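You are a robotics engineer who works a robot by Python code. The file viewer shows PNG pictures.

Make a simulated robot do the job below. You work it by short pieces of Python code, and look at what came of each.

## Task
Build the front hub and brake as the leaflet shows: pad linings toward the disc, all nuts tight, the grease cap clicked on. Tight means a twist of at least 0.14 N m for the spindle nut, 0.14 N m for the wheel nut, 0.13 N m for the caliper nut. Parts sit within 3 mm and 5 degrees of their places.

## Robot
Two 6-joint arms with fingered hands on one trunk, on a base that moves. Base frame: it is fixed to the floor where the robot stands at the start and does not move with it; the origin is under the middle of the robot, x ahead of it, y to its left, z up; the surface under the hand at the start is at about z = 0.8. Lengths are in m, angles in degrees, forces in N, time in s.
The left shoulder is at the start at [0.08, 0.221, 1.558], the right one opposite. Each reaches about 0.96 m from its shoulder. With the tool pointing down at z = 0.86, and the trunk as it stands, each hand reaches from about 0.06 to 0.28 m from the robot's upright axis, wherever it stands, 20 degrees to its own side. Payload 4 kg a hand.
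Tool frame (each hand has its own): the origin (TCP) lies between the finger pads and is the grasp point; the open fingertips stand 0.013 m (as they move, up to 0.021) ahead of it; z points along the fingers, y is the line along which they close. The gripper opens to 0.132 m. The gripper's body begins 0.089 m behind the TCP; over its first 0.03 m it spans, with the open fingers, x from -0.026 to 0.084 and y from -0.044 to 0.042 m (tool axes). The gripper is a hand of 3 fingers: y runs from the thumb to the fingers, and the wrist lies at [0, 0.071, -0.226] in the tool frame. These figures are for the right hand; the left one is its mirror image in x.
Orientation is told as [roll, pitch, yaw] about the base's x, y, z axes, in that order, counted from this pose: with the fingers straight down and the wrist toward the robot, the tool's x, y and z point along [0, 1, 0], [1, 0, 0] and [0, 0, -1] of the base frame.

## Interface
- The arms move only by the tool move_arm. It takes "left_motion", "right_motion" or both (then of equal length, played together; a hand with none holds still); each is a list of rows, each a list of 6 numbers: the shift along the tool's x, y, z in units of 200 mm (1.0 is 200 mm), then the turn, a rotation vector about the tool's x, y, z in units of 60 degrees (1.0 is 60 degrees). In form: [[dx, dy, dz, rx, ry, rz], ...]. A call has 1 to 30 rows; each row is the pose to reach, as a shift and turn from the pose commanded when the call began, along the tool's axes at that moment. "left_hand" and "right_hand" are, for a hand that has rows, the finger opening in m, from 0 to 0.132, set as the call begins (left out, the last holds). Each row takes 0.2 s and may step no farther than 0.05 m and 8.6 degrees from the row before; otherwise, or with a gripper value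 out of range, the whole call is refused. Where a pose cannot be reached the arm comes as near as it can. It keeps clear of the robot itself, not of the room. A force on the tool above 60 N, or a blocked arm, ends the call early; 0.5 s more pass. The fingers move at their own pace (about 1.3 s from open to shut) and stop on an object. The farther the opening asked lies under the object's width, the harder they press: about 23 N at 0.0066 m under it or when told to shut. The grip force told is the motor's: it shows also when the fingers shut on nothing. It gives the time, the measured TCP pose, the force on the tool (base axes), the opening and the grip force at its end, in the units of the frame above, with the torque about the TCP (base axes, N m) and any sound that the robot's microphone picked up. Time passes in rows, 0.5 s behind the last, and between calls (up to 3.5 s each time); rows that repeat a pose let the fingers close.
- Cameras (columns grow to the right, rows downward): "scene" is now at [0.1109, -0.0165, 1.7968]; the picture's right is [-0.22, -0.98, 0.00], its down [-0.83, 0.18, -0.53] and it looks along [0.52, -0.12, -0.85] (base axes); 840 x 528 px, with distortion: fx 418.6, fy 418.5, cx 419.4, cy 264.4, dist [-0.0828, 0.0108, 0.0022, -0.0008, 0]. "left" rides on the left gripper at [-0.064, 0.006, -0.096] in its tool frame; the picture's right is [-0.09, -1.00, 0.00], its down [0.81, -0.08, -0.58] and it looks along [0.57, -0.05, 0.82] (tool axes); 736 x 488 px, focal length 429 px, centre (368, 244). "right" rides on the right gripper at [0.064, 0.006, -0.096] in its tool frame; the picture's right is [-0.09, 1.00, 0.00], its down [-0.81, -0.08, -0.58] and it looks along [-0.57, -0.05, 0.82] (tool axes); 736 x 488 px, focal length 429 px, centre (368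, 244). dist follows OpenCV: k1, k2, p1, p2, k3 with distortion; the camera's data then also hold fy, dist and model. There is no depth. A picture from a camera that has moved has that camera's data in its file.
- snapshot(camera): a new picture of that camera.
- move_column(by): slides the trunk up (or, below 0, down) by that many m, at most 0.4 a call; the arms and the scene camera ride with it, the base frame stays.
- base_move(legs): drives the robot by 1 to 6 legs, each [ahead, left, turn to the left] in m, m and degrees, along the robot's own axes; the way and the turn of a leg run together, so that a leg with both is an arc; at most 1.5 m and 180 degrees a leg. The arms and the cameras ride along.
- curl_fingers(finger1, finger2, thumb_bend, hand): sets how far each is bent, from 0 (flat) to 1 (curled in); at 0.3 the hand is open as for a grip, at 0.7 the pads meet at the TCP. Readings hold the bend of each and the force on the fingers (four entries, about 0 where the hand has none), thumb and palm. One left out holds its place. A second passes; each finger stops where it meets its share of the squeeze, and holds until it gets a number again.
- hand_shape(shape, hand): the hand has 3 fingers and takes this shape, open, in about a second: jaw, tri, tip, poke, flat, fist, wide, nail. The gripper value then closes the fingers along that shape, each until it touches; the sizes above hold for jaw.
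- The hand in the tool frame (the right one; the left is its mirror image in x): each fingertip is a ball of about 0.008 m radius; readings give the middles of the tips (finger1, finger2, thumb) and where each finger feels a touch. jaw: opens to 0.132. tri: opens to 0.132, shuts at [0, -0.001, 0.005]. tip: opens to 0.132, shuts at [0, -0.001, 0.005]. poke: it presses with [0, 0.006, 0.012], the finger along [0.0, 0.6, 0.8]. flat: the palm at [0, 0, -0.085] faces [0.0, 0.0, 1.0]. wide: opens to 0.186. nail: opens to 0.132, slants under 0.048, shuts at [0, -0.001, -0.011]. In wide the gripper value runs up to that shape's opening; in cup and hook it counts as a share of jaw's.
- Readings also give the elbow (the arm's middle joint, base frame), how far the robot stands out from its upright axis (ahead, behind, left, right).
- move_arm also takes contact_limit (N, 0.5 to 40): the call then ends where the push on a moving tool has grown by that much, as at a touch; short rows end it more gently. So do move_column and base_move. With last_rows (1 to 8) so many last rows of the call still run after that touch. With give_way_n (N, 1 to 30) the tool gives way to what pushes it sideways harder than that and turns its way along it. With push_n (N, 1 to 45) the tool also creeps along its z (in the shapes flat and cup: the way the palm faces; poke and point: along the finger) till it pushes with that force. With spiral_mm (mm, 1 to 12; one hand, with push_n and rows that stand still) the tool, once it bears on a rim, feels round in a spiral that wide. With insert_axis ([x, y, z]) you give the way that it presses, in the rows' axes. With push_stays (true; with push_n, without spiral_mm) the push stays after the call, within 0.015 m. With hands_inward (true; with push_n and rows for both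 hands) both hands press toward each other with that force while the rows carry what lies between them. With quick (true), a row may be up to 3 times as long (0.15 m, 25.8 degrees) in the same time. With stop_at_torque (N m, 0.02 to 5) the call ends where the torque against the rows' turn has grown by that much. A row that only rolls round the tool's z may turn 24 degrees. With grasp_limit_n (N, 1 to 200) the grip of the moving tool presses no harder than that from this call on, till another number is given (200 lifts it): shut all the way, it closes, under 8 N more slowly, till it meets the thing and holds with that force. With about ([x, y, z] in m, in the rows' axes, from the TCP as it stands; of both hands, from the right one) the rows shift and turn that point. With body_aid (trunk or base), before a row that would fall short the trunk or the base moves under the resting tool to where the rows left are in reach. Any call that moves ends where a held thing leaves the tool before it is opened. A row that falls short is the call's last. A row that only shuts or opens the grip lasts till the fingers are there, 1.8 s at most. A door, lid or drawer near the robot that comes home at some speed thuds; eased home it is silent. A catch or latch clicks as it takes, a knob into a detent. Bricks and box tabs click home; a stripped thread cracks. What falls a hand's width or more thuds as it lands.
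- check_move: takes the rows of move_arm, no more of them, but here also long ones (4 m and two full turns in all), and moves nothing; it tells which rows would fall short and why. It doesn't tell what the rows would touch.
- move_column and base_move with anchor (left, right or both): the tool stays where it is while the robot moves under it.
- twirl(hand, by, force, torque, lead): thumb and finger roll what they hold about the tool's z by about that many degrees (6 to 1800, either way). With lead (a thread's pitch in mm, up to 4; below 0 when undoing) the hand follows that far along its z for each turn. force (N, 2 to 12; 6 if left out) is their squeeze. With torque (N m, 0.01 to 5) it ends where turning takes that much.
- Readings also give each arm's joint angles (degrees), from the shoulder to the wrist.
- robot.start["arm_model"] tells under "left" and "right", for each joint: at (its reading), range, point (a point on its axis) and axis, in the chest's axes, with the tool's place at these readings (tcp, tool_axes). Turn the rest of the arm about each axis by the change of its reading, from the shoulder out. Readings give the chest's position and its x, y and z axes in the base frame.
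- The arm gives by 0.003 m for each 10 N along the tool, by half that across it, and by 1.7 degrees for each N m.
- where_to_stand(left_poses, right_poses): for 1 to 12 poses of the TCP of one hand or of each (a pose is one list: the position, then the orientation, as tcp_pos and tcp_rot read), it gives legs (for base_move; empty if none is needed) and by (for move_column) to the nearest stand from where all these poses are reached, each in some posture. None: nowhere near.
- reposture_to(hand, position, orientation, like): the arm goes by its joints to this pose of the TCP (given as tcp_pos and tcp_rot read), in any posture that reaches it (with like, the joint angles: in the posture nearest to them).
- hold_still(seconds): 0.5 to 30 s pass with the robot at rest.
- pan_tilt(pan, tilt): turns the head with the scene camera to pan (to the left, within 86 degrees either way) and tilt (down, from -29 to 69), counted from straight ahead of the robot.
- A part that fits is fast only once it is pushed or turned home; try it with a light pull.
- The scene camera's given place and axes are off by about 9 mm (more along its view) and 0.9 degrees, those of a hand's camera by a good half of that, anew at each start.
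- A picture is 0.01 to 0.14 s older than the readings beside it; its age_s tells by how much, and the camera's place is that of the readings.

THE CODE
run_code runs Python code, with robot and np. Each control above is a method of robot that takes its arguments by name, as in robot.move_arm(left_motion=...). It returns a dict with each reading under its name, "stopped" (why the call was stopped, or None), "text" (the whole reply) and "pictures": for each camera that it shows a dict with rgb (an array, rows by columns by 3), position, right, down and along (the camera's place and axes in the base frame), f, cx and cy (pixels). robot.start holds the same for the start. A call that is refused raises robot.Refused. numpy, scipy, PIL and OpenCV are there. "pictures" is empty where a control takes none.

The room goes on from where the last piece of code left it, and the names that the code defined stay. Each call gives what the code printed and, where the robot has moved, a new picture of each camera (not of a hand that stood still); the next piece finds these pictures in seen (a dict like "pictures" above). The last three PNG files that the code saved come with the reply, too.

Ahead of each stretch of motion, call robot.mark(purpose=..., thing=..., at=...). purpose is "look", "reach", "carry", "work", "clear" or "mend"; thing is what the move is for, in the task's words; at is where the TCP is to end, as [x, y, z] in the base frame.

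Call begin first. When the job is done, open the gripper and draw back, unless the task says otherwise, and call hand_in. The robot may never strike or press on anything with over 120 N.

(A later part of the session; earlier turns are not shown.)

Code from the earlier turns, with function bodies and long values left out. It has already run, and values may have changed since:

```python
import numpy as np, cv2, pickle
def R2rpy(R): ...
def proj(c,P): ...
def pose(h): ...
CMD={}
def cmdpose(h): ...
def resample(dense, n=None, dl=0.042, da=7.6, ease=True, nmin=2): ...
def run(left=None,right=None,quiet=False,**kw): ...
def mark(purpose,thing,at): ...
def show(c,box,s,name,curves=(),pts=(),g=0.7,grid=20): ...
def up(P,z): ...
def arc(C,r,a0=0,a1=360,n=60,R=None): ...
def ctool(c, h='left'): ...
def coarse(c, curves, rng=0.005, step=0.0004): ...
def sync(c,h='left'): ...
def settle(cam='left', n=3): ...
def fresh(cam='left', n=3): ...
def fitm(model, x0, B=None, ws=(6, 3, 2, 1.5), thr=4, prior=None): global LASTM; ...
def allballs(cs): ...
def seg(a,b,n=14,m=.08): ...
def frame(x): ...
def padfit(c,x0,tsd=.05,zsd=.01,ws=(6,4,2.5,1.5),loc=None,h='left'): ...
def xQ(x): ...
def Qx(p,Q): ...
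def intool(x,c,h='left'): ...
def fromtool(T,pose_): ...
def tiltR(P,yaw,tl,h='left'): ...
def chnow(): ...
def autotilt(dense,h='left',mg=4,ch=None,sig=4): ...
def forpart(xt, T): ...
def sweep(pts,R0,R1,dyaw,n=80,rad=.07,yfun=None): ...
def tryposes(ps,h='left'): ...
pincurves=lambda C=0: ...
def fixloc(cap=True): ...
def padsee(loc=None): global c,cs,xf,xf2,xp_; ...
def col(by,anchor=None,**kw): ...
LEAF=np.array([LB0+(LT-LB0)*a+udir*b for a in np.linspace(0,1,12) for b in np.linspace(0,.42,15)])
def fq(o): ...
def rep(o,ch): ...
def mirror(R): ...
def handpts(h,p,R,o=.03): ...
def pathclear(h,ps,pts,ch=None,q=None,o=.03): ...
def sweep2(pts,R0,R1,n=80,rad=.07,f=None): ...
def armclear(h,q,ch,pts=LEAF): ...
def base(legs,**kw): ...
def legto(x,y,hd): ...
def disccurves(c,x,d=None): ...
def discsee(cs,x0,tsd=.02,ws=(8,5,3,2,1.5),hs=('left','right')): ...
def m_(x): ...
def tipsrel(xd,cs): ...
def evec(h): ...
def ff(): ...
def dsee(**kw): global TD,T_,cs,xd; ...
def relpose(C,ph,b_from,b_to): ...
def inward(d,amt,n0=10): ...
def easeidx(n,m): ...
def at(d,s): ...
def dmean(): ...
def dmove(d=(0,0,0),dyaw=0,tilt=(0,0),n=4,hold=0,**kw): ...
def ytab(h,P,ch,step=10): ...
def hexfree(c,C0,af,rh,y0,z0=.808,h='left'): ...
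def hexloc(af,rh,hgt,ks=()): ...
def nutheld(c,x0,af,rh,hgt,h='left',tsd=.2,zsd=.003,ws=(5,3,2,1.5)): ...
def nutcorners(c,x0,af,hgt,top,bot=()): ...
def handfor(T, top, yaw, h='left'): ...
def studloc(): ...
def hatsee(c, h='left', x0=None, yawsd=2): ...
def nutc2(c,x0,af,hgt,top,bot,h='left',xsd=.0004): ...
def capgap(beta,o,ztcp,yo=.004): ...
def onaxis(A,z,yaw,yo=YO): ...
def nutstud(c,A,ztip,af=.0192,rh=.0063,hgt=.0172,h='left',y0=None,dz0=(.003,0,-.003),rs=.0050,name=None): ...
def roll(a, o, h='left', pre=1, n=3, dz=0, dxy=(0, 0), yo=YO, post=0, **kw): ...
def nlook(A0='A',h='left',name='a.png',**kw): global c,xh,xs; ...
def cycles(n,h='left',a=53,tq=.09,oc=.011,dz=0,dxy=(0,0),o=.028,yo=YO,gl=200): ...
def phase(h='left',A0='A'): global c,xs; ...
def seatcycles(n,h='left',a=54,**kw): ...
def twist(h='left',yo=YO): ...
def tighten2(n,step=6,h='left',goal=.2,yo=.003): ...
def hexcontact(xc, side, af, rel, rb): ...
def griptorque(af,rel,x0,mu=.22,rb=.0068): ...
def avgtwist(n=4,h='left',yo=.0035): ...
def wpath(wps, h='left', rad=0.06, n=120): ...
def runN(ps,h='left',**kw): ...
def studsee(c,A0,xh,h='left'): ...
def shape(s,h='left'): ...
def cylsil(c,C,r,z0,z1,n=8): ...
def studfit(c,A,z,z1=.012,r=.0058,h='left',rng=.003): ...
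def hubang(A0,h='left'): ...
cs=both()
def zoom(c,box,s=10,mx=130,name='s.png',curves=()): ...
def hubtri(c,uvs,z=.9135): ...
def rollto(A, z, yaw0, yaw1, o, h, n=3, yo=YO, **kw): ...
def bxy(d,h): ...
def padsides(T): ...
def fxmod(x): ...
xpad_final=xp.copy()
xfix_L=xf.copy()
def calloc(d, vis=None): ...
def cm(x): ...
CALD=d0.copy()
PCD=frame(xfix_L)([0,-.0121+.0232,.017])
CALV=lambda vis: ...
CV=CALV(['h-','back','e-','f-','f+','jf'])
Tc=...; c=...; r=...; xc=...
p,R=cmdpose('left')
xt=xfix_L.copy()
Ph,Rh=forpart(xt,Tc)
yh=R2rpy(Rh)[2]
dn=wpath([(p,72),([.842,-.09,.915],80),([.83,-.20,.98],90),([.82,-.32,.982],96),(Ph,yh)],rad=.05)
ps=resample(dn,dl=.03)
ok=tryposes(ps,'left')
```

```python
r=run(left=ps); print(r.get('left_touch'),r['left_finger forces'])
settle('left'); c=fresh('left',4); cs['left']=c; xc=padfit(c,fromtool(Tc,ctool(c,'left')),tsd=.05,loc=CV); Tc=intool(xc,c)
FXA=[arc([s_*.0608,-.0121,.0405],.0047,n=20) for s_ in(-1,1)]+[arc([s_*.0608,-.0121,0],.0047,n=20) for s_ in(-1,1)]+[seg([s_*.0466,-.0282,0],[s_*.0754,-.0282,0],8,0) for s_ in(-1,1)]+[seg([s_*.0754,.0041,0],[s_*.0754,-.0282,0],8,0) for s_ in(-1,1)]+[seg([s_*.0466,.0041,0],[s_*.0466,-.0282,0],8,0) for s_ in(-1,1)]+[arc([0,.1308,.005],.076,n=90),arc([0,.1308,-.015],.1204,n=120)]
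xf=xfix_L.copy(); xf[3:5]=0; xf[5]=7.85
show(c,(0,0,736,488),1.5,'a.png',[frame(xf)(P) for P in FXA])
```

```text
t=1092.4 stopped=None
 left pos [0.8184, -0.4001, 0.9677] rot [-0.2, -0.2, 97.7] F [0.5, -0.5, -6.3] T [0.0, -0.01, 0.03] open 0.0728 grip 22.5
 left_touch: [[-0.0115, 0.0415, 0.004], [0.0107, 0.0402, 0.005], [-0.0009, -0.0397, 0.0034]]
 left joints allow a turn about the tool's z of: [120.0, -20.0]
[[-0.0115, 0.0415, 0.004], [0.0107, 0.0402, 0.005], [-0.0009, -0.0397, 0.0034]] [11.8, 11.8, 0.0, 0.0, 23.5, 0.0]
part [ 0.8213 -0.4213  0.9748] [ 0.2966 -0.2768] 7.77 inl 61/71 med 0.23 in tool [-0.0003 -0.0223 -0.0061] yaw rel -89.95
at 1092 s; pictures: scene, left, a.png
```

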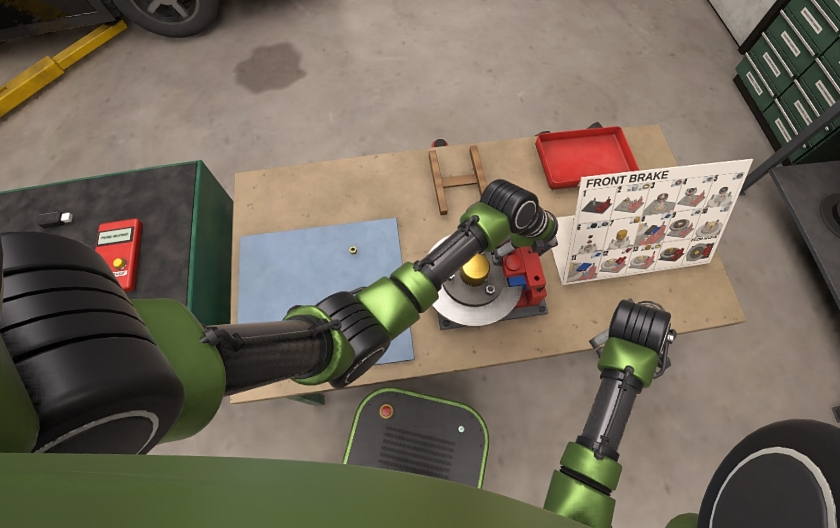

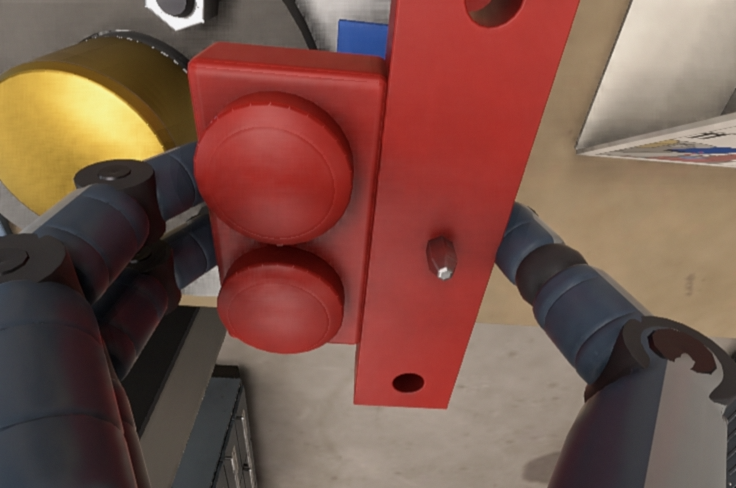

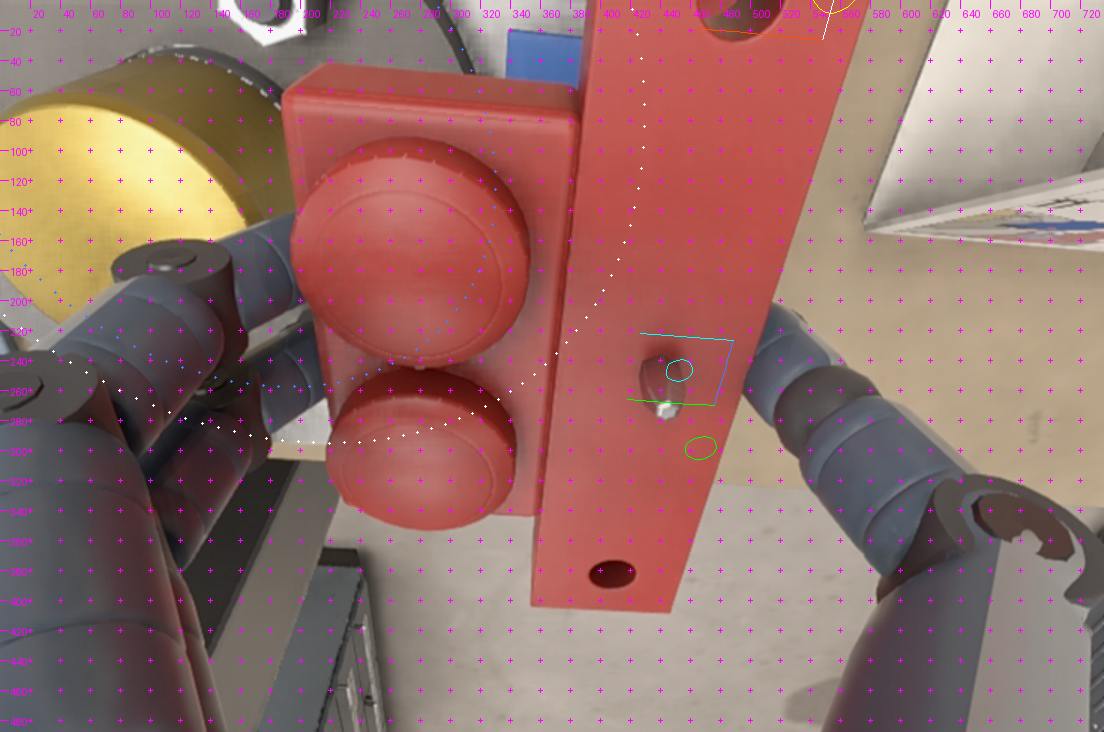

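```python
Qf=xQ(xfix_L); padrel=np.r_[Qf.T@(xpad_final[:3]-xfix_L[:3]),0,0,xpad_final[5]-xfix_L[5]]
pf=frame(padrel)
FB=[arc([0,.1308,.0535],.0295,-120,15,30),arc([0,.1308,.005],.076,-60,-47,6),pf(seg([.042,.0516,0],[.042,.033,0],8)),pf(seg([.042,.0516,0],[.028,.0516,0],8))]
xf2,q=fitm(lambda x:[(c,frame(x)(P)) for P in FB],xf,allballs({'left':c}),ws=(6,4,2.5,1.5),prior=[.003,.003,.001,.002,.002,.1]); print(xf2,q,xf)
show(c,(0,0,420,240),2.5,'a.png',[frame(xf2)(P) for P in FB])
```

```text
[ 0.8234 -0.4382  0.8895 -0.0001 -0.      7.8568] inl 27/36 med 0.28 [ 0.8229 -0.4399  0.8859  0.      0.      7.85  ]
at 1092 s; pictures: a.png
```

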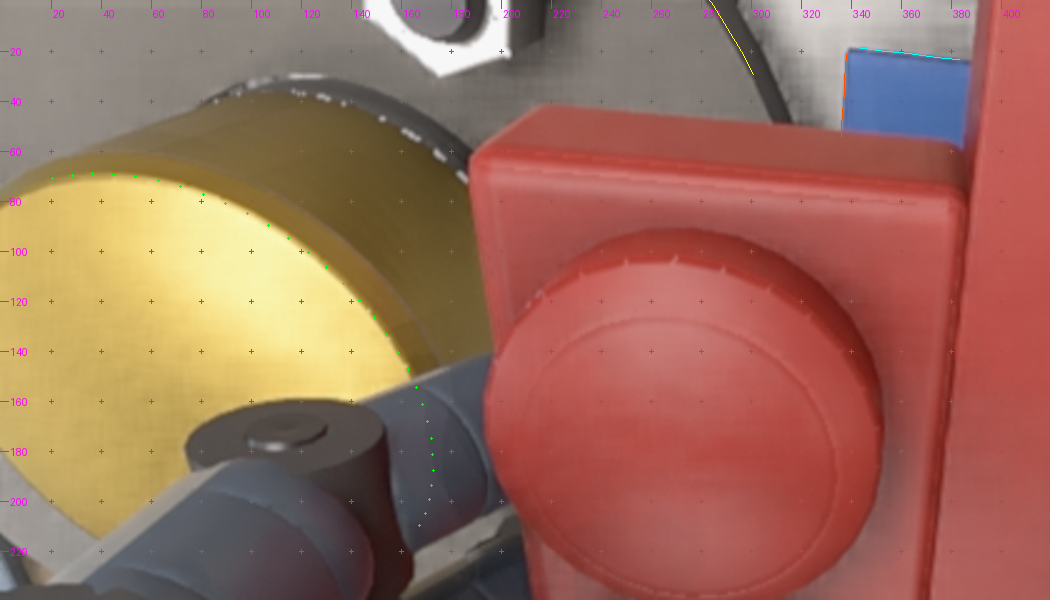

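```python
xf=np.r_[.8232,-.4386,.887,0,0,7.85]; sync(c,'left'); p,R=cmdpose('left')
xt=xf.copy(); xt[:3]=frame(xf)([0,-.0121,.0405+.0227+.007]); Ph,Rh=forpart(xt,Tc); print(Ph,R2rpy(Rh))
ps=resample(sweep2([p,up(Ph,.963)+[-.001,.006,0],Ph],R,Rh,rad=.01),dl=.012)
r=run(left=ps+ps[-1:])
settle('left'); c=fresh('left',5); cs['left']=c; xc=padfit(c,fromtool(Tc,ctool(c,'left')),tsd=.05,loc=CV); Tc=intool(xc,c)
xf2,q=fitm(lambda x:[(c,frame(x)(P)) for P in FB],xf,allballs({'left':c}),ws=(6,4,2.5,1.5),prior=[.003,.003,.0005,.002,.002,.1]); print(xf2,q)
zoom(c,(450,0,540,45),10,mx=130,name='a.png',curves=[frame(xc)(arc([.0608,0,0],.0053,n=60)),frame(xc)(arc([.0608,0,-.0227],.0053,n=60))])
cr=fresh('right',4); cs['right']=cr; zoom(cr,(380,370,540,488),6,mx=200,name='b.png')
sc=fresh('scene',6); zoom(sc,(490,225,570,315),9,mx=255,name='s.png')
```

```text
[ 0.8216 -0.4285  0.951 ] [ 0.0764  0.093  97.8011]
t=1094.0 stopped=None
 left pos [0.8216, -0.4294, 0.9506] rot [0.0, 0.0, 97.6] F [1.1, 0.3, -5.6] T [0.0, -0.04, 0.02] open 0.0728 grip 23.3
 left_touch: [[-0.0124, 0.0413, 0.0047], [0.0105, 0.0394, 0.0051], [-0.0003, -0.0385, 0.0037]]
 left joints allow a turn about the tool's z of: [80.0, -20.0]
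part [ 0.8236 -0.4519  0.9561] [ 0.0884 -0.0727] 7.66 inl 59/70 med 0.23 in tool [-0.0003 -0.0223 -0.006 ] yaw rel -90.01
[ 0.8232 -0.4402  0.8881 -0.      0.0001  7.8457] inl 23/26 med 0.11
at 1094 s; pictures: scene, left, a.png, b.png, s.png
```

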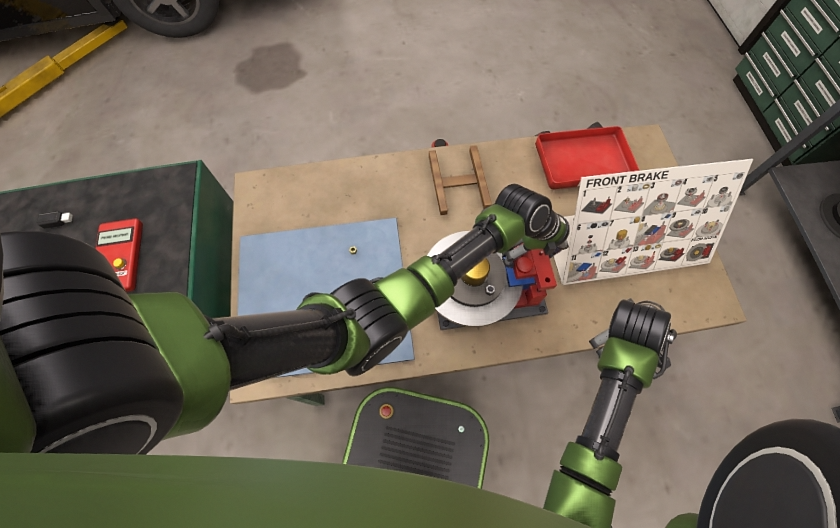

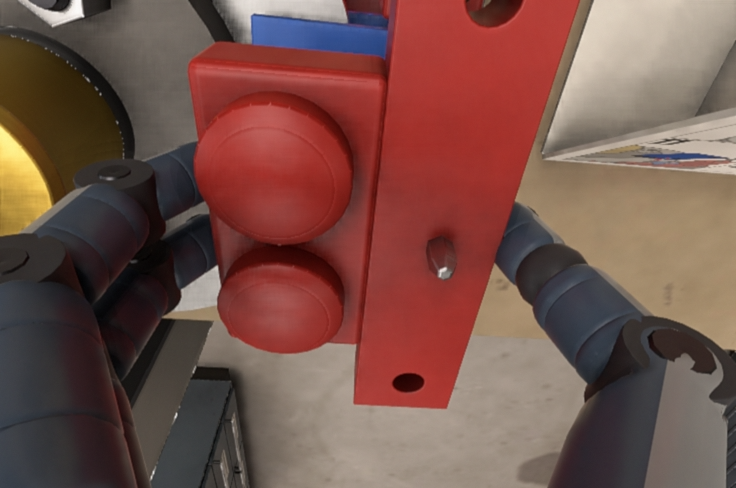

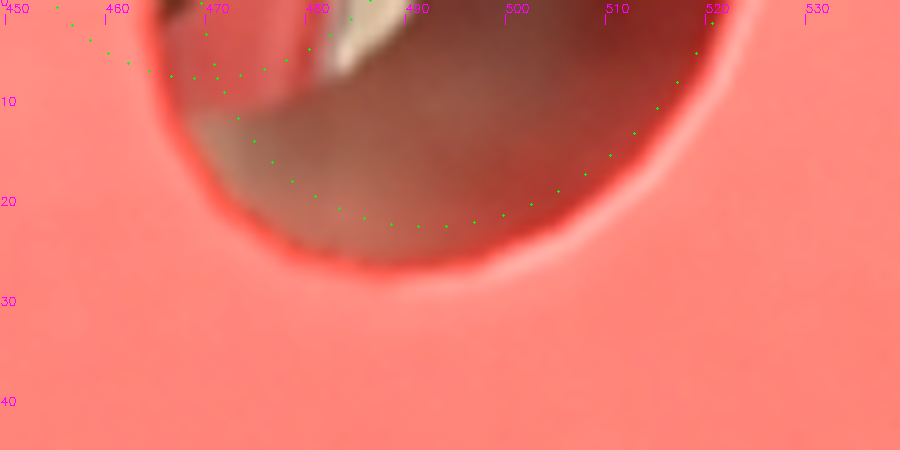

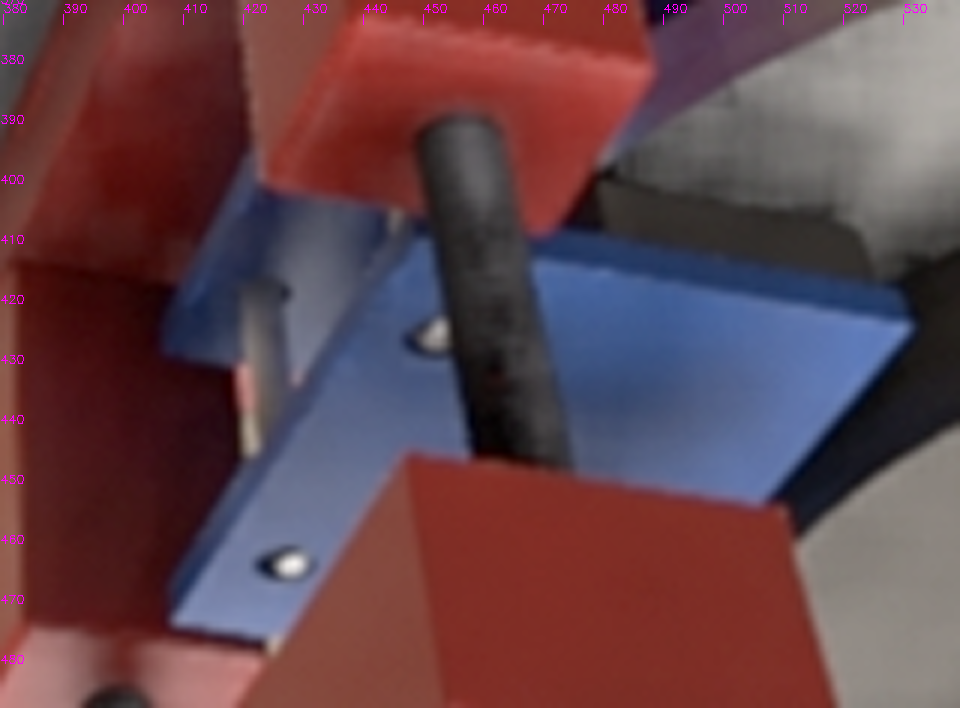

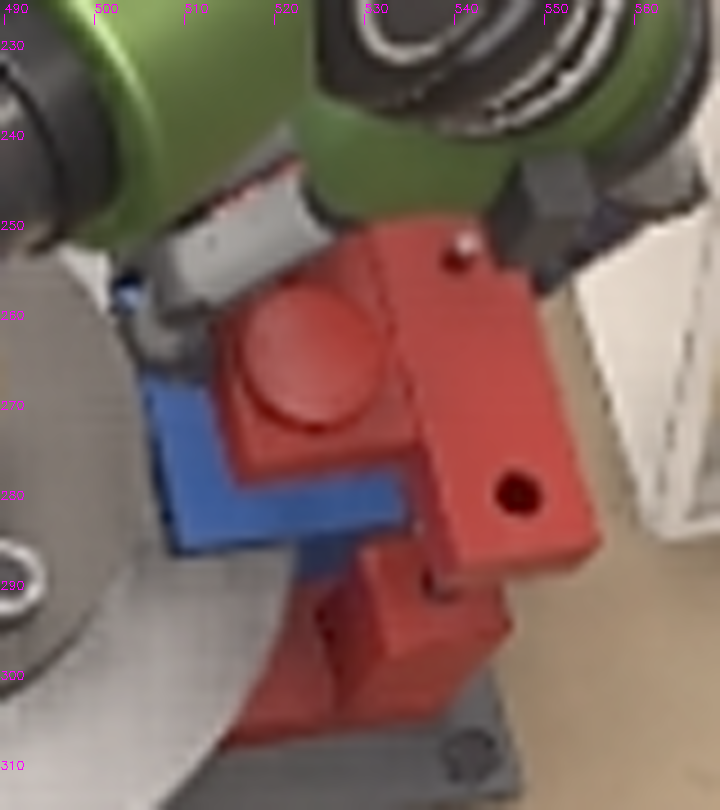

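```python
CALD[1]=.0059
CV=CALV(['h-','back','e-','f-','f+','jf'])+[arc([.0608,0,0],.0059,110,250,16)]
def cm(x):
    d=CALD.copy(); d[1]=x[6]; d[0]=x[7]
    return [(c,frame(x[:6])(P)) for P in calloc(d,['h-','back','e-','f-','f+','jf'])+[arc([d[0],0,0],d[1],110,250,16)]]
x,q=fitm(cm,np.r_[xc,.0059,.0608],allballs({'left':c}),ws=(6,4,2.5,1.5),prior=[.003,.003,.003,.02,.02,2,.001,.0003]); print(x,q)
xc=x[:6]; Qf=xQ(xf2); print('left cam: caliper in fixture',Qf.T@(xc[:3]-frame(xf2)([0,-.0121,.0405])),xc[5]-xf2[5])
PE=[seg([-.0754,-.0282,0],[-.0754,.0041,0],12),seg([-.0754,-.0282,0],[-.0466,-.0282,0],10),seg([-.0466,-.0282,0],[-.0466,-.018,0],5),seg([-.0754,.0041,0],[-.0754,.0041,-.03],10),seg([-.0754,-.0282,-.005],[-.0754,-.0282,-.03],10),seg([.0466,-.0282,0],[.0466,-.012,0],6),arc([-.0251,0,0],.001,n=2)][:-1]
def fr(x): return [(cr,frame(x)(P)) for P in PE]+[(cr,P) for P in cylsil(cr,np.r_[frame(x)([-.0608,-.0121,0])[:2],0],.0047,x[2]+.005,x[2]+.03)]
x0=xf2.copy(); x0[:2]+=coarse(cr,[P for _,P in fr(x0)],.006,.0005)[:2]
xr,q=fitm(fr,x0,None,ws=(5,3,2,1.5),prior=[.005,.005,.002,.005,.005,.5]); print(xr,q)
hs,hr,bl,b0,b1,jw,j1,H=CALD[:8]; H=.0227
CE=[seg([-bl,b0,-H],[-bl,b1,-H],14),seg([-bl,b0,-H],[-bl,b0,-.006],8),seg([-bl,b1,-H],[-bl,b1,-.008],8),seg([-bl,b0,-H],[-.02,b0,-H],14)]
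x0=xc.copy(); x0[:3]+=xr[:3]-xf2[:3]; x0[3:5]=xr[3:5]
xcr,q=fitm(lambda x:[(cr,frame(x)(P)) for P in CE],x0,None,ws=(6,4,2.5,1.5),prior=[.002,.005,.001,.003,.003,.3]); print(xcr,q)
Qr=xQ(xr); print('right cam: hole E - stud E',Qr.T@(frame(xcr)([-.0608,0,-H])-frame(xr)([-.0608,-.0121,.0405])),xcr[5]-xr[5])
zoom(cr,(370,340,540,488),6,mx=200,name='b.png',curves=[P for _,P in fr(xr)]+[frame(xcr)(P) for P in CE])
zoom(c,(450,0,540,45),10,mx=160,name='a.png',curves=[frame(xc)(arc([x[7],0,0],x[6],n=60)),frame(xc)(arc([x[7],0,-.0227],x[6],n=60)),frame(xf2)(arc([.0608,-.0121,.0405],.0047,n=40)),frame(xf2)(seg([.0466,-.0282,0],[.0754,-.0282,0],40))])
```

```text
[ 0.823  -0.4519  0.9561 -0.0073 -0.0095  7.8288  0.0056  0.0609] inl 74/88 med 0.17
left cam: caliper in fixture [-0.0018  0.0006  0.0275] -0.016935958636225656
[ 0.8137 -0.4424  0.8934 -0.0002  0.0135  9.368 ] inl 59/68 med 0.20
[ 0.8169 -0.4562  0.9616 -0.0001  0.0135  8.353 ] inl 30/34 med 0.17
right cam: hole E - stud E [ 0.     -0.0008  0.005 ] -1.0149970593245996
at 1094 s; pictures: b.png, a.png
```

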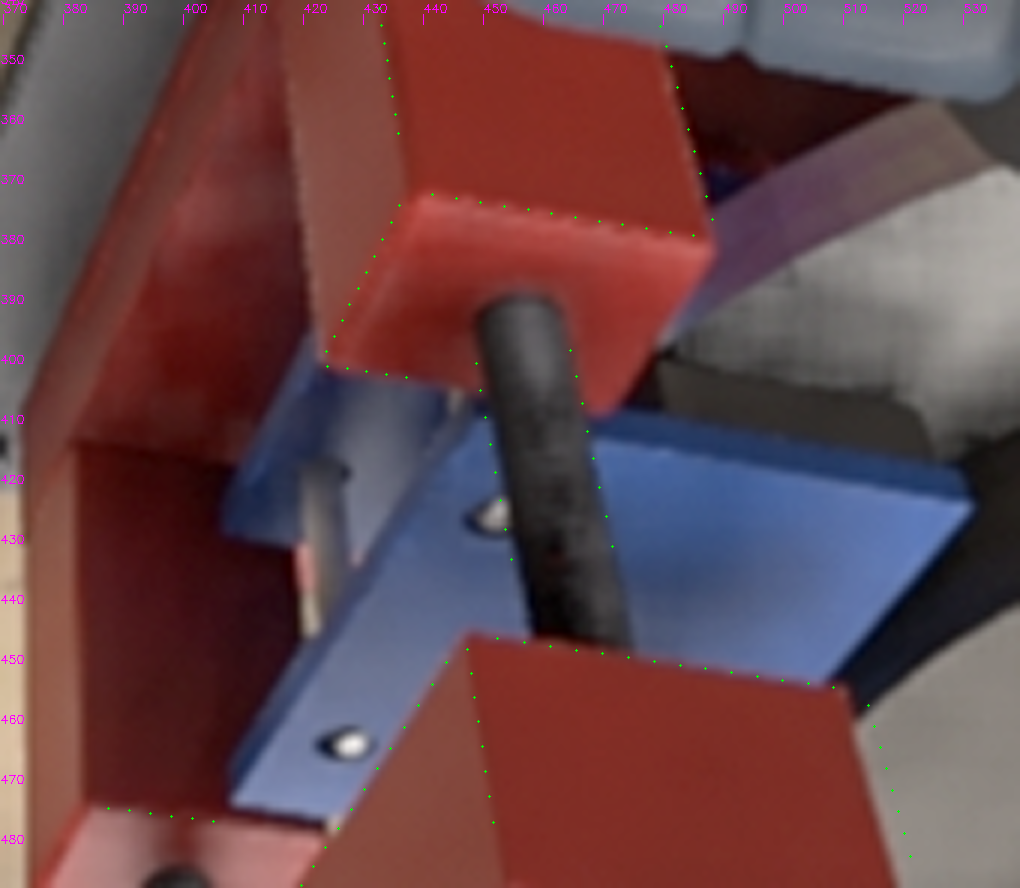

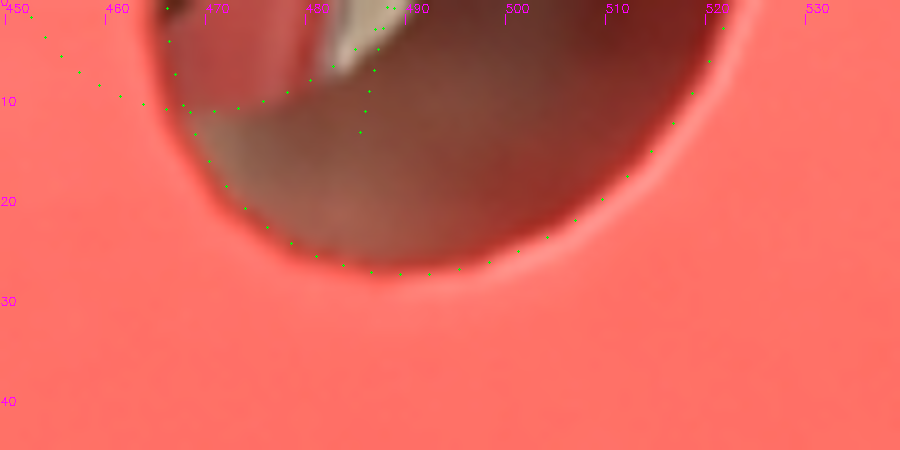

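```python
def mk(P): return np.round(np.atleast_2d(proj(c,P)),1)
for nm,P in(('axis below hole',frame(np.r_[xc[:3],0,0,xc[5]])(arc([.0608,0,-.0285],.0047,100,260,9))),('fixture stud',frame(xf2)(arc([.0608,-.0121,.0405],.0047,100,260,9))),('hole bottom',frame(xc)(arc([.0608,0,-.0227],.0056,100,260,9)))):
    print(nm,mk(P).tolist())
zoom(c,(458,0,498,20),22,mx=130,name='a.png',curves=[frame(xf2)(arc([.0608,-.0121,.0405],.0047,n=60))])
zoom(c,(230,0,400,70),6,mx=220,name='b.png',curves=[frame(xf2)(P) for P in FB]+[frame(xf2)(seg([.0466,.0041,0],[.0754,.0041,0],20)),frame(xc)(seg([.0432,.02,0],[.0432,.062,0],20)),frame(xc)(seg([.0432,.02,-.0227],[.0432,.062,-.0227],20))])
```

```text
axis below hole [[447.4, -14.8], [448.4, -7.5], [451.6, -1.4], [456.4, 2.7], [462.3, 4.6], [468.7, 3.9], [474.9, 0.8], [480.1, -4.4], [483.7, -11.2]]
fixture stud [[451.7, -22.8], [452.7, -15.3], [455.8, -9.1], [460.7, -4.8], [466.8, -2.9], [473.3, -3.6], [479.6, -6.8], [484.9, -12.1], [488.6, -19.1]]
hole bottom [[448.7, -12.9], [449.9, -3.9], [453.8, 3.6], [459.8, 8.8], [467.2, 11.1], [475.2, 10.3], [482.9, 6.5], [489.5, 0.1], [494.1, -8.4]]
at 1094 s; pictures: a.png, b.png
```

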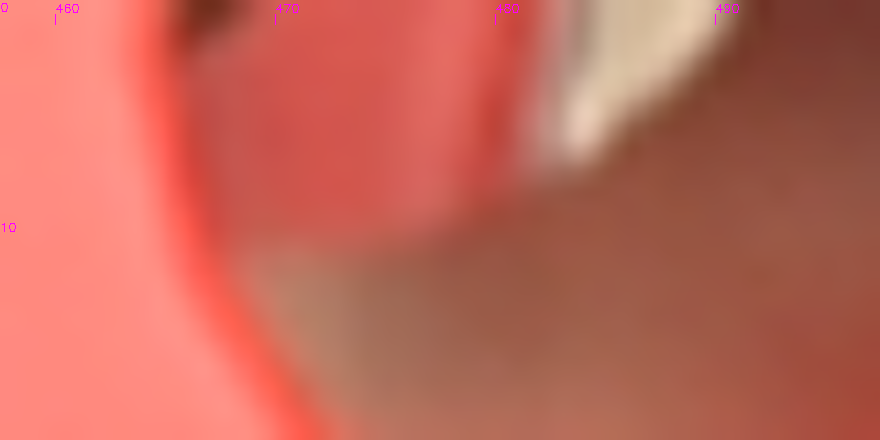

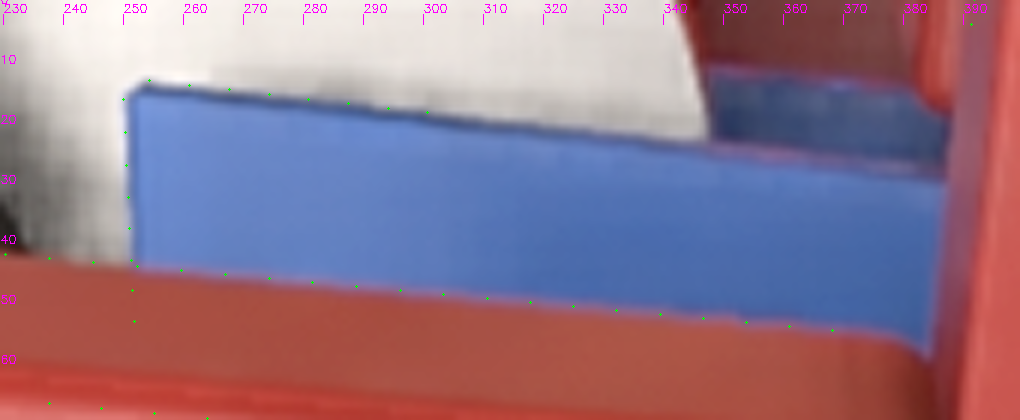

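```python
p,R=cmdpose('left'); print(p,ctool(c,'left')[0],pose('left')[0])
d=xQ(xf)@np.array([.0006,.0006,0])
mark('carry','caliper',p+d+[0,0,-.046])
r=run(left=[(p+d+np.array([0,0,-z]),R) for z in(.001,.003,.005,.007,.009,.012,.016,.020)],contact_limit=3); print(r.get('left_touch'))
settle('left'); c=fresh('left',5); cs['left']=c; xc=padfit(c,fromtool(Tc,ctool(c,'left')),tsd=.05,loc=CV)
zoom(c,(450,0,540,45),10,mx=160,name='a.png')
cr=fresh('right',4); cs['right']=cr; zoom(cr,(380,370,540,488),6,mx=200,name='b.png')
```

```text
[ 0.8216 -0.4285  0.951 ] [ 0.8203 -0.4298  0.9501] [ 0.8216 -0.4294  0.9506]
t=1096.0 stopped=None
 left pos [0.8198, -0.4296, 0.9306] rot [0.0, 0.0, 97.6] F [0.2, 1.3, -5.1] T [0.02, -0.03, -0.01] open 0.0728 grip 23.2
 left_touch: [[-0.0124, 0.0418, 0.0055], [0.0111, 0.0418, 0.0047], [0.0002, -0.0393, 0.0038]]
 left joints allow a turn about the tool's z of: [70.0, -20.0]
[[-0.0124, 0.0418, 0.0055], [0.0111, 0.0418, 0.0047], [0.0002, -0.0393, 0.0038]]
part [ 0.8227 -0.4503  0.938 ] [-0.2578 -0.3767] 7.88 inl 60/87 med 0.29 in tool [-0.0001 -0.0222 -0.006 ] yaw rel -89.88
at 1096 s; pictures: scene, left, a.png, b.png
```

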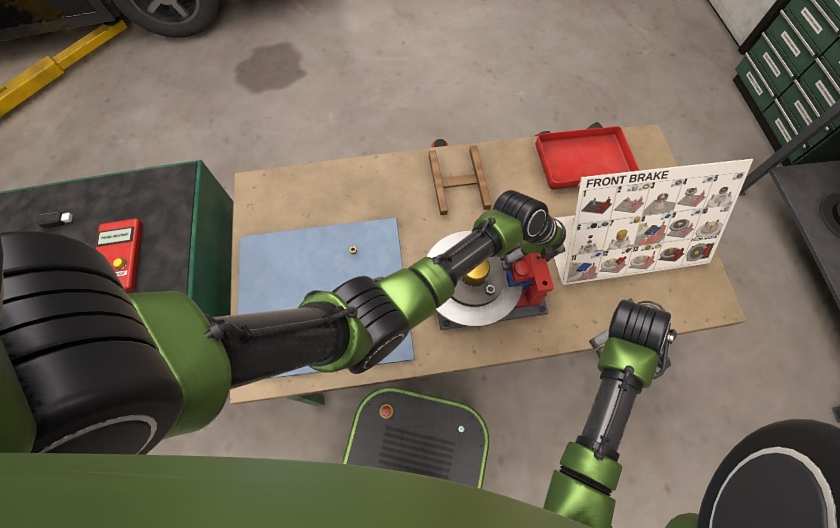

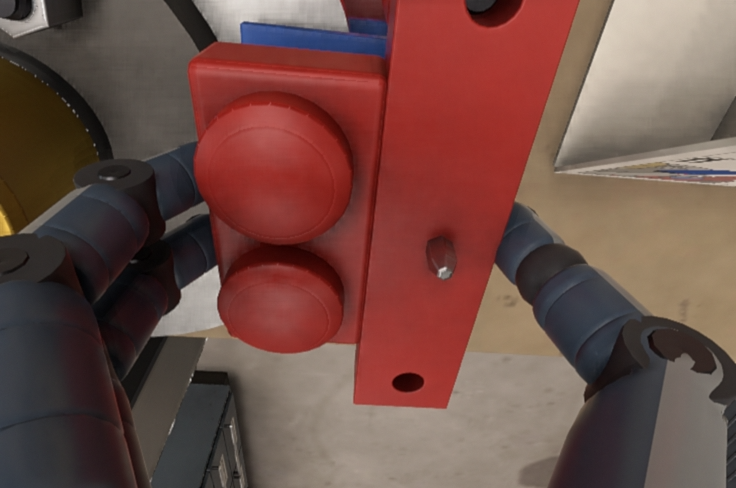

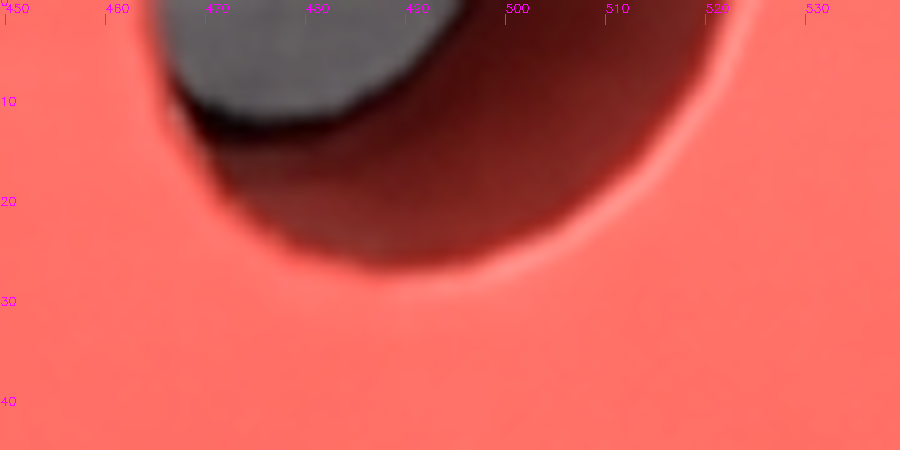

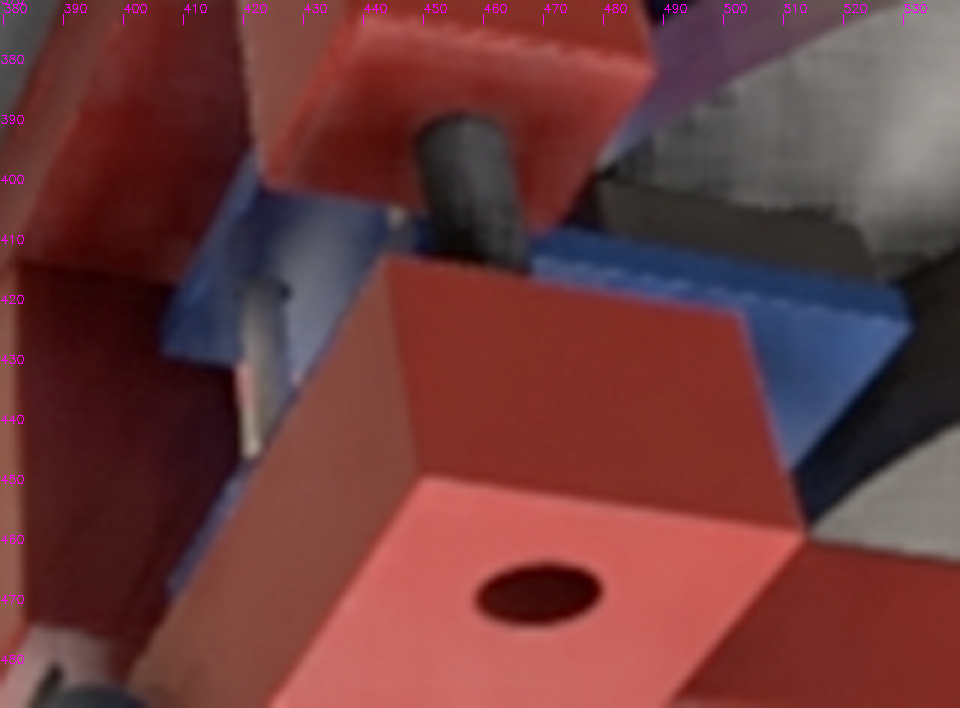

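```python
p,R=cmdpose('left')
r=run(left=[(p+np.array([0,0,-z]),R) for z in(.004,.008,.012,.016,.020,.023,.025,.027,.029,.031)],contact_limit=4); print(r.get('left_touch'),r.get('heard'))
settle('left'); c=fresh('left',5); cs['left']=c; xc=padfit(c,fromtool(Tc,ctool(c,'left')),tsd=.05,loc=CV)
cr=fresh('right',4); cs['right']=cr; zoom(cr,(380,350,540,488),6,mx=200,name='b.png')
```

```text
t=1098.5 stopped=stopped in row 10 (left hand): the force on the tool changed by as much as was asked; the commanded pose now lies on the row's line, as far along as the tool got
 left pos [0.8208, -0.4287, 0.9047] rot [0.1, -0.3, 97.7] F [0.1, 0.2, -4.9] T [0.04, 0.03, 0.02] open 0.0728 grip 23.0
 left_touch: [[-0.012, 0.0409, 0.0063], [0.0107, 0.0414, 0.0051], [0.0001, -0.0384, 0.0038]]
 left joints allow a turn about the tool's z of: [50.0, -20.0]
 stopped in row 10 (left hand): the force on the tool changed by as much as was asked; the commanded pose now lies on the row's line, as far along as the tool got
[[-0.012, 0.0409, 0.0063], [0.0107, 0.0414, 0.0051], [0.0001, -0.0384, 0.0038]] None
part [ 0.8227 -0.4511  0.9128] [-0.1683 -0.2343] 7.73 inl 58/78 med 0.27 in tool [ 0.0005 -0.0222 -0.006 ] yaw rel -89.97
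at 1099 s; pictures: scene, left, b.png
```

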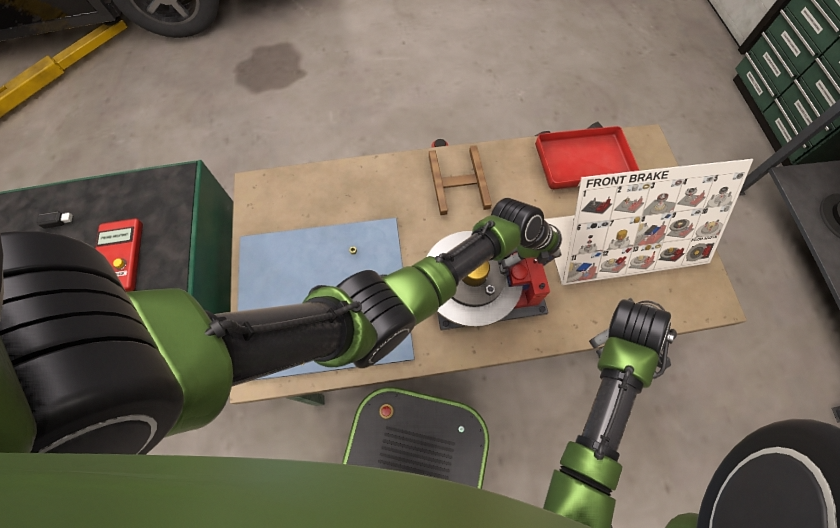

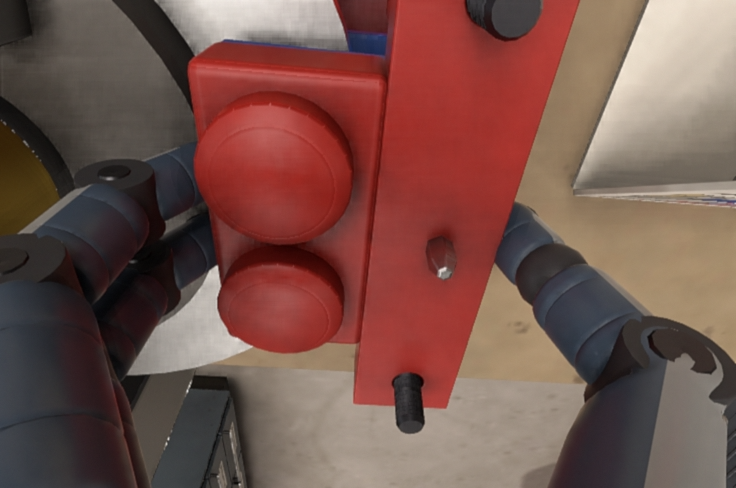

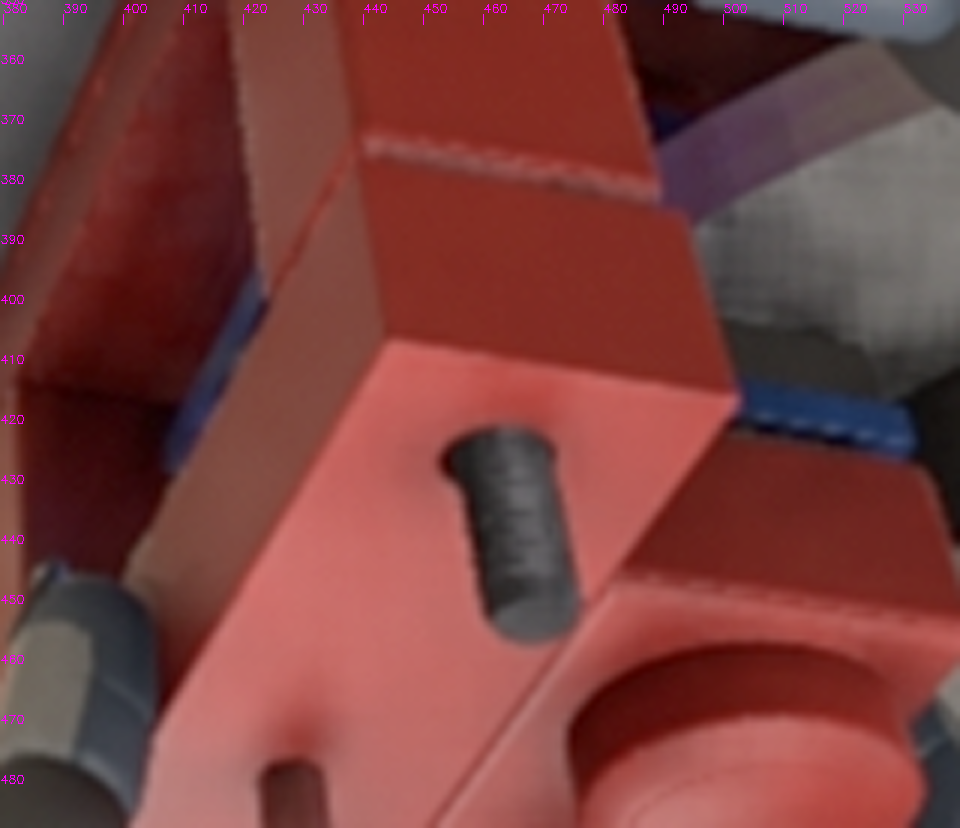

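```python
CMD['left']=None; p,R=cmdpose('left')
mark('clear','caliper',p+[0,0,.06])
r=run(left=[(p+np.array([0,0,d]),R) for d in(0,0,0,.006,.018,.036,.052,.06)],left_hand=.090); print(r.get('heard'))
settle('left'); c=fresh('left',5); cs['left']=c; x0=xc.copy(); x0[2]-=.002; x0[3:5]=0
xc=padfit(c,x0,tsd=.03,loc=CALV(['back','e-','f-','f+','jf','j+']))
cr=fresh('right',4); cs['right']=cr; zoom(cr,(380,350,540,488),6,mx=200,name='b.png')
```

```text
t=1101.6 stopped=None
 left pos [0.8213, -0.4293, 0.9646] rot [0.0, 0.2, 97.8] F [-1.0, -0.3, 0.5] T [0.01, 0.01, 0.01] open 0.0896 grip 0.2
 left joints allow a turn about the tool's z of: [90.0, -20.0]
None
part [ 0.8249 -0.4497  0.9115] [-1.0736 -0.7151] 7.87 inl 53/64 med 0.15 in tool [-0.0003 -0.0215  0.0546] yaw rel -89.79
at 1102 s; pictures: scene, left, b.png
```

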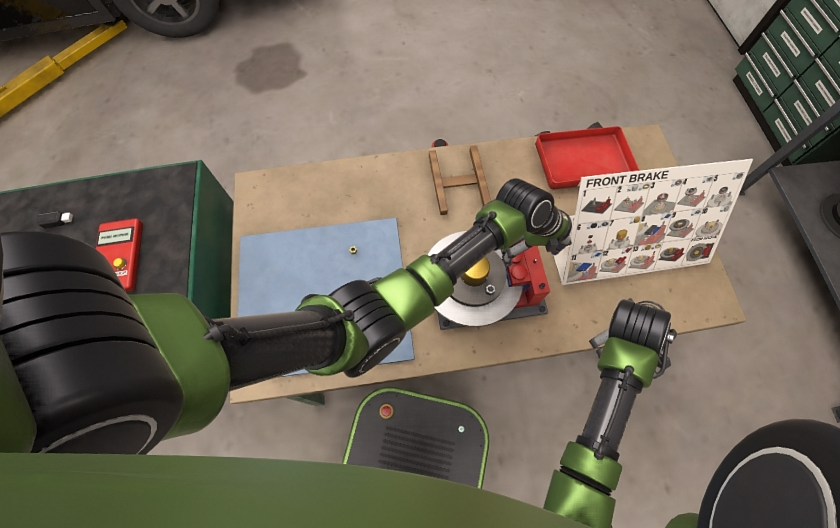

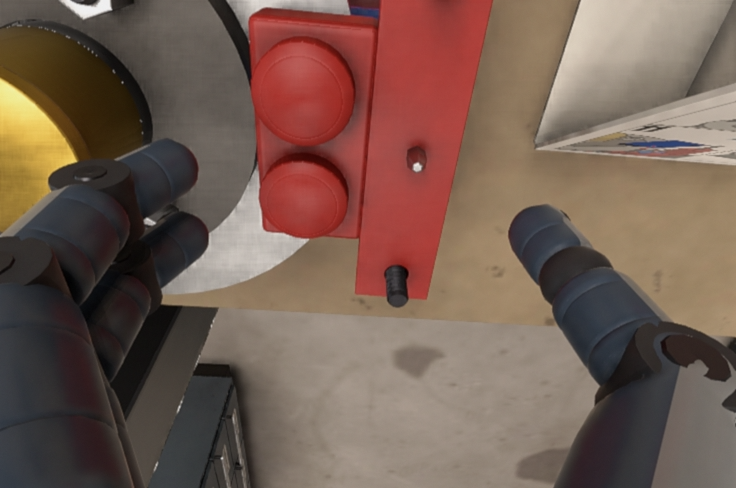

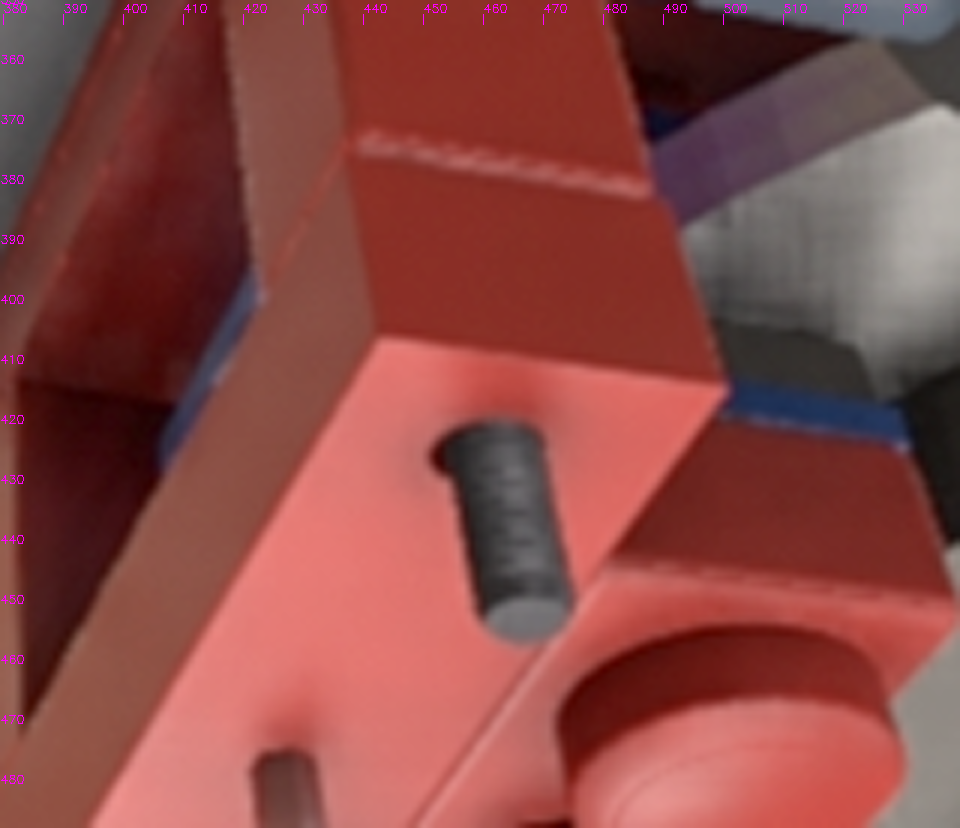

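```python
xcal_final=xc.copy()
SD=frame(xf)([.0608,-.0121,.0405]); SE=frame(xf)([-.0608,-.0121,.0405]); print(SD,SE)
T_={'w1':[.622,.095,.808],'w2':[.64,-.038,.808],'b2':[.63,0,.808],'b1':[.9,-.014,.808],'D':up(SD,.912),'E':up(SE,.912)}
ch=chnow(); print(' '*12+''.join('%-6d'%y for y in range(-180,180,60)))
for cz in(1.577,1.50,1.44,1.38):
    ch2=(np.r_[ch[0][:2],cz],ch[1]); print('chest',cz)
    for h in('right','left'):
        for k,P in T_.items(): print('  %-5s %-3s'%(h,k),ytab(h,np.array(P),ch2))
```

```text
[ 0.8851 -0.4423  0.9275] [ 0.7646 -0.4589  0.9275]
            -180  -120  -60   0     60    120   
chest 1.577
  right w1  .................................... az 63 d 0.55
  right w2  #####.##########s..............##### az 54 d 0.44
  right b2  ######.########..................s## az 57 d 0.47
  right b1  .................................... az 36 d 0.65
  right D   .#############s......s#############. az -5 d 0.51
  right E   #############.........#############. az -9 d 0.39
  left  w1  xxxxxxx#####xx##############xx#####x az 23 d 0.15
  left  w2  ##########################xxx####### az -24 d 0.18
  left  b2  ########################xxxxxxxxxx## az -13 d 0.15
  left  b1  ############s.........s############. az -7 d 0.42
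  left  D   ............................###.###s az -50 d 0.63
  left  E   ###...................########.##### az -60 d 0.57
chest 1.5
  right w1  ######.########s..................s# az 63 d 0.55
  right w2  #####.############################## az 54 d 0.44
  right b2  ######.############################# az 57 d 0.47
  right b1  .................................... az 36 d 0.65
  right D   .###########...........############. az -5 d 0.51
  right E   ##########...............##########. az -9 d 0.39
  left  w1  xxxxxxx#####xxxxx........xxxxx#####x az 23 d 0.15
  left  w2  ############........######xxx####### az -24 d 0.18
  left  b2  #############........xxxxxxxxxxxxx## az -13 d 0.15
  left  b1  #################..################. az -7 d 0.42
  left  D   ####...................########.#### az -50 d 0.63
  left  E   ########.........#############.##### az -60 d 0.57
chest 1.44
  right w1  ######.############s..........###### az 63 d 0.55
  right w2  #####..############..........####### az 54 d 0.44
  right b2  ######.#############.........####### az 57 d 0.47
  right b1  s###.###............................ az 36 d 0.65
  right D   .##########..............##########. az -5 d 0.51
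  right E   #########.................#########. az -9 d 0.39
  left  w1  xx.xxxx#####xx.............xxx#####x az 23 d 0.15
  left  w2  #########..............###xxx####### az -24 d 0.18
  left  b2  ###########.............xxxxxxxxxx#. az -13 d 0.15
  left  b1  ############...........############. az -7 d 0.42
  left  D   ######s.............s##########.#### az -50 d 0.63
  left  E   #######...........############.##### az -60 d 0.57
chest 1.38
  right w1  ######..############.........####### az 63 d 0.55
  right w2  #####..##########..............##### az 54 d 0.44
  right b2  #####..##########..............##### az 57 d 0.47
  right b1  ###..######s....................s### az 36 d 0.65
  right D   .########..................########. az -5 d 0.51
  right E   ########...................########. az -9 d 0.39
  left  w1  xx.xxxx#####x................x#####x az 23 d 0.15
  left  w2  ########................##xxx####### az -24 d 0.18
  left  b2  #########................xxxxxxxxx#. az -13 d 0.15
  left  b1  .##########..............##########. az -7 d 0.42
  left  D   #########.........#############.#### az -50 d 0.63
  left  E   #####...............##########.##### az -60 d 0.57
at 1102 s; pictures: none, as the robot has not moved
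```

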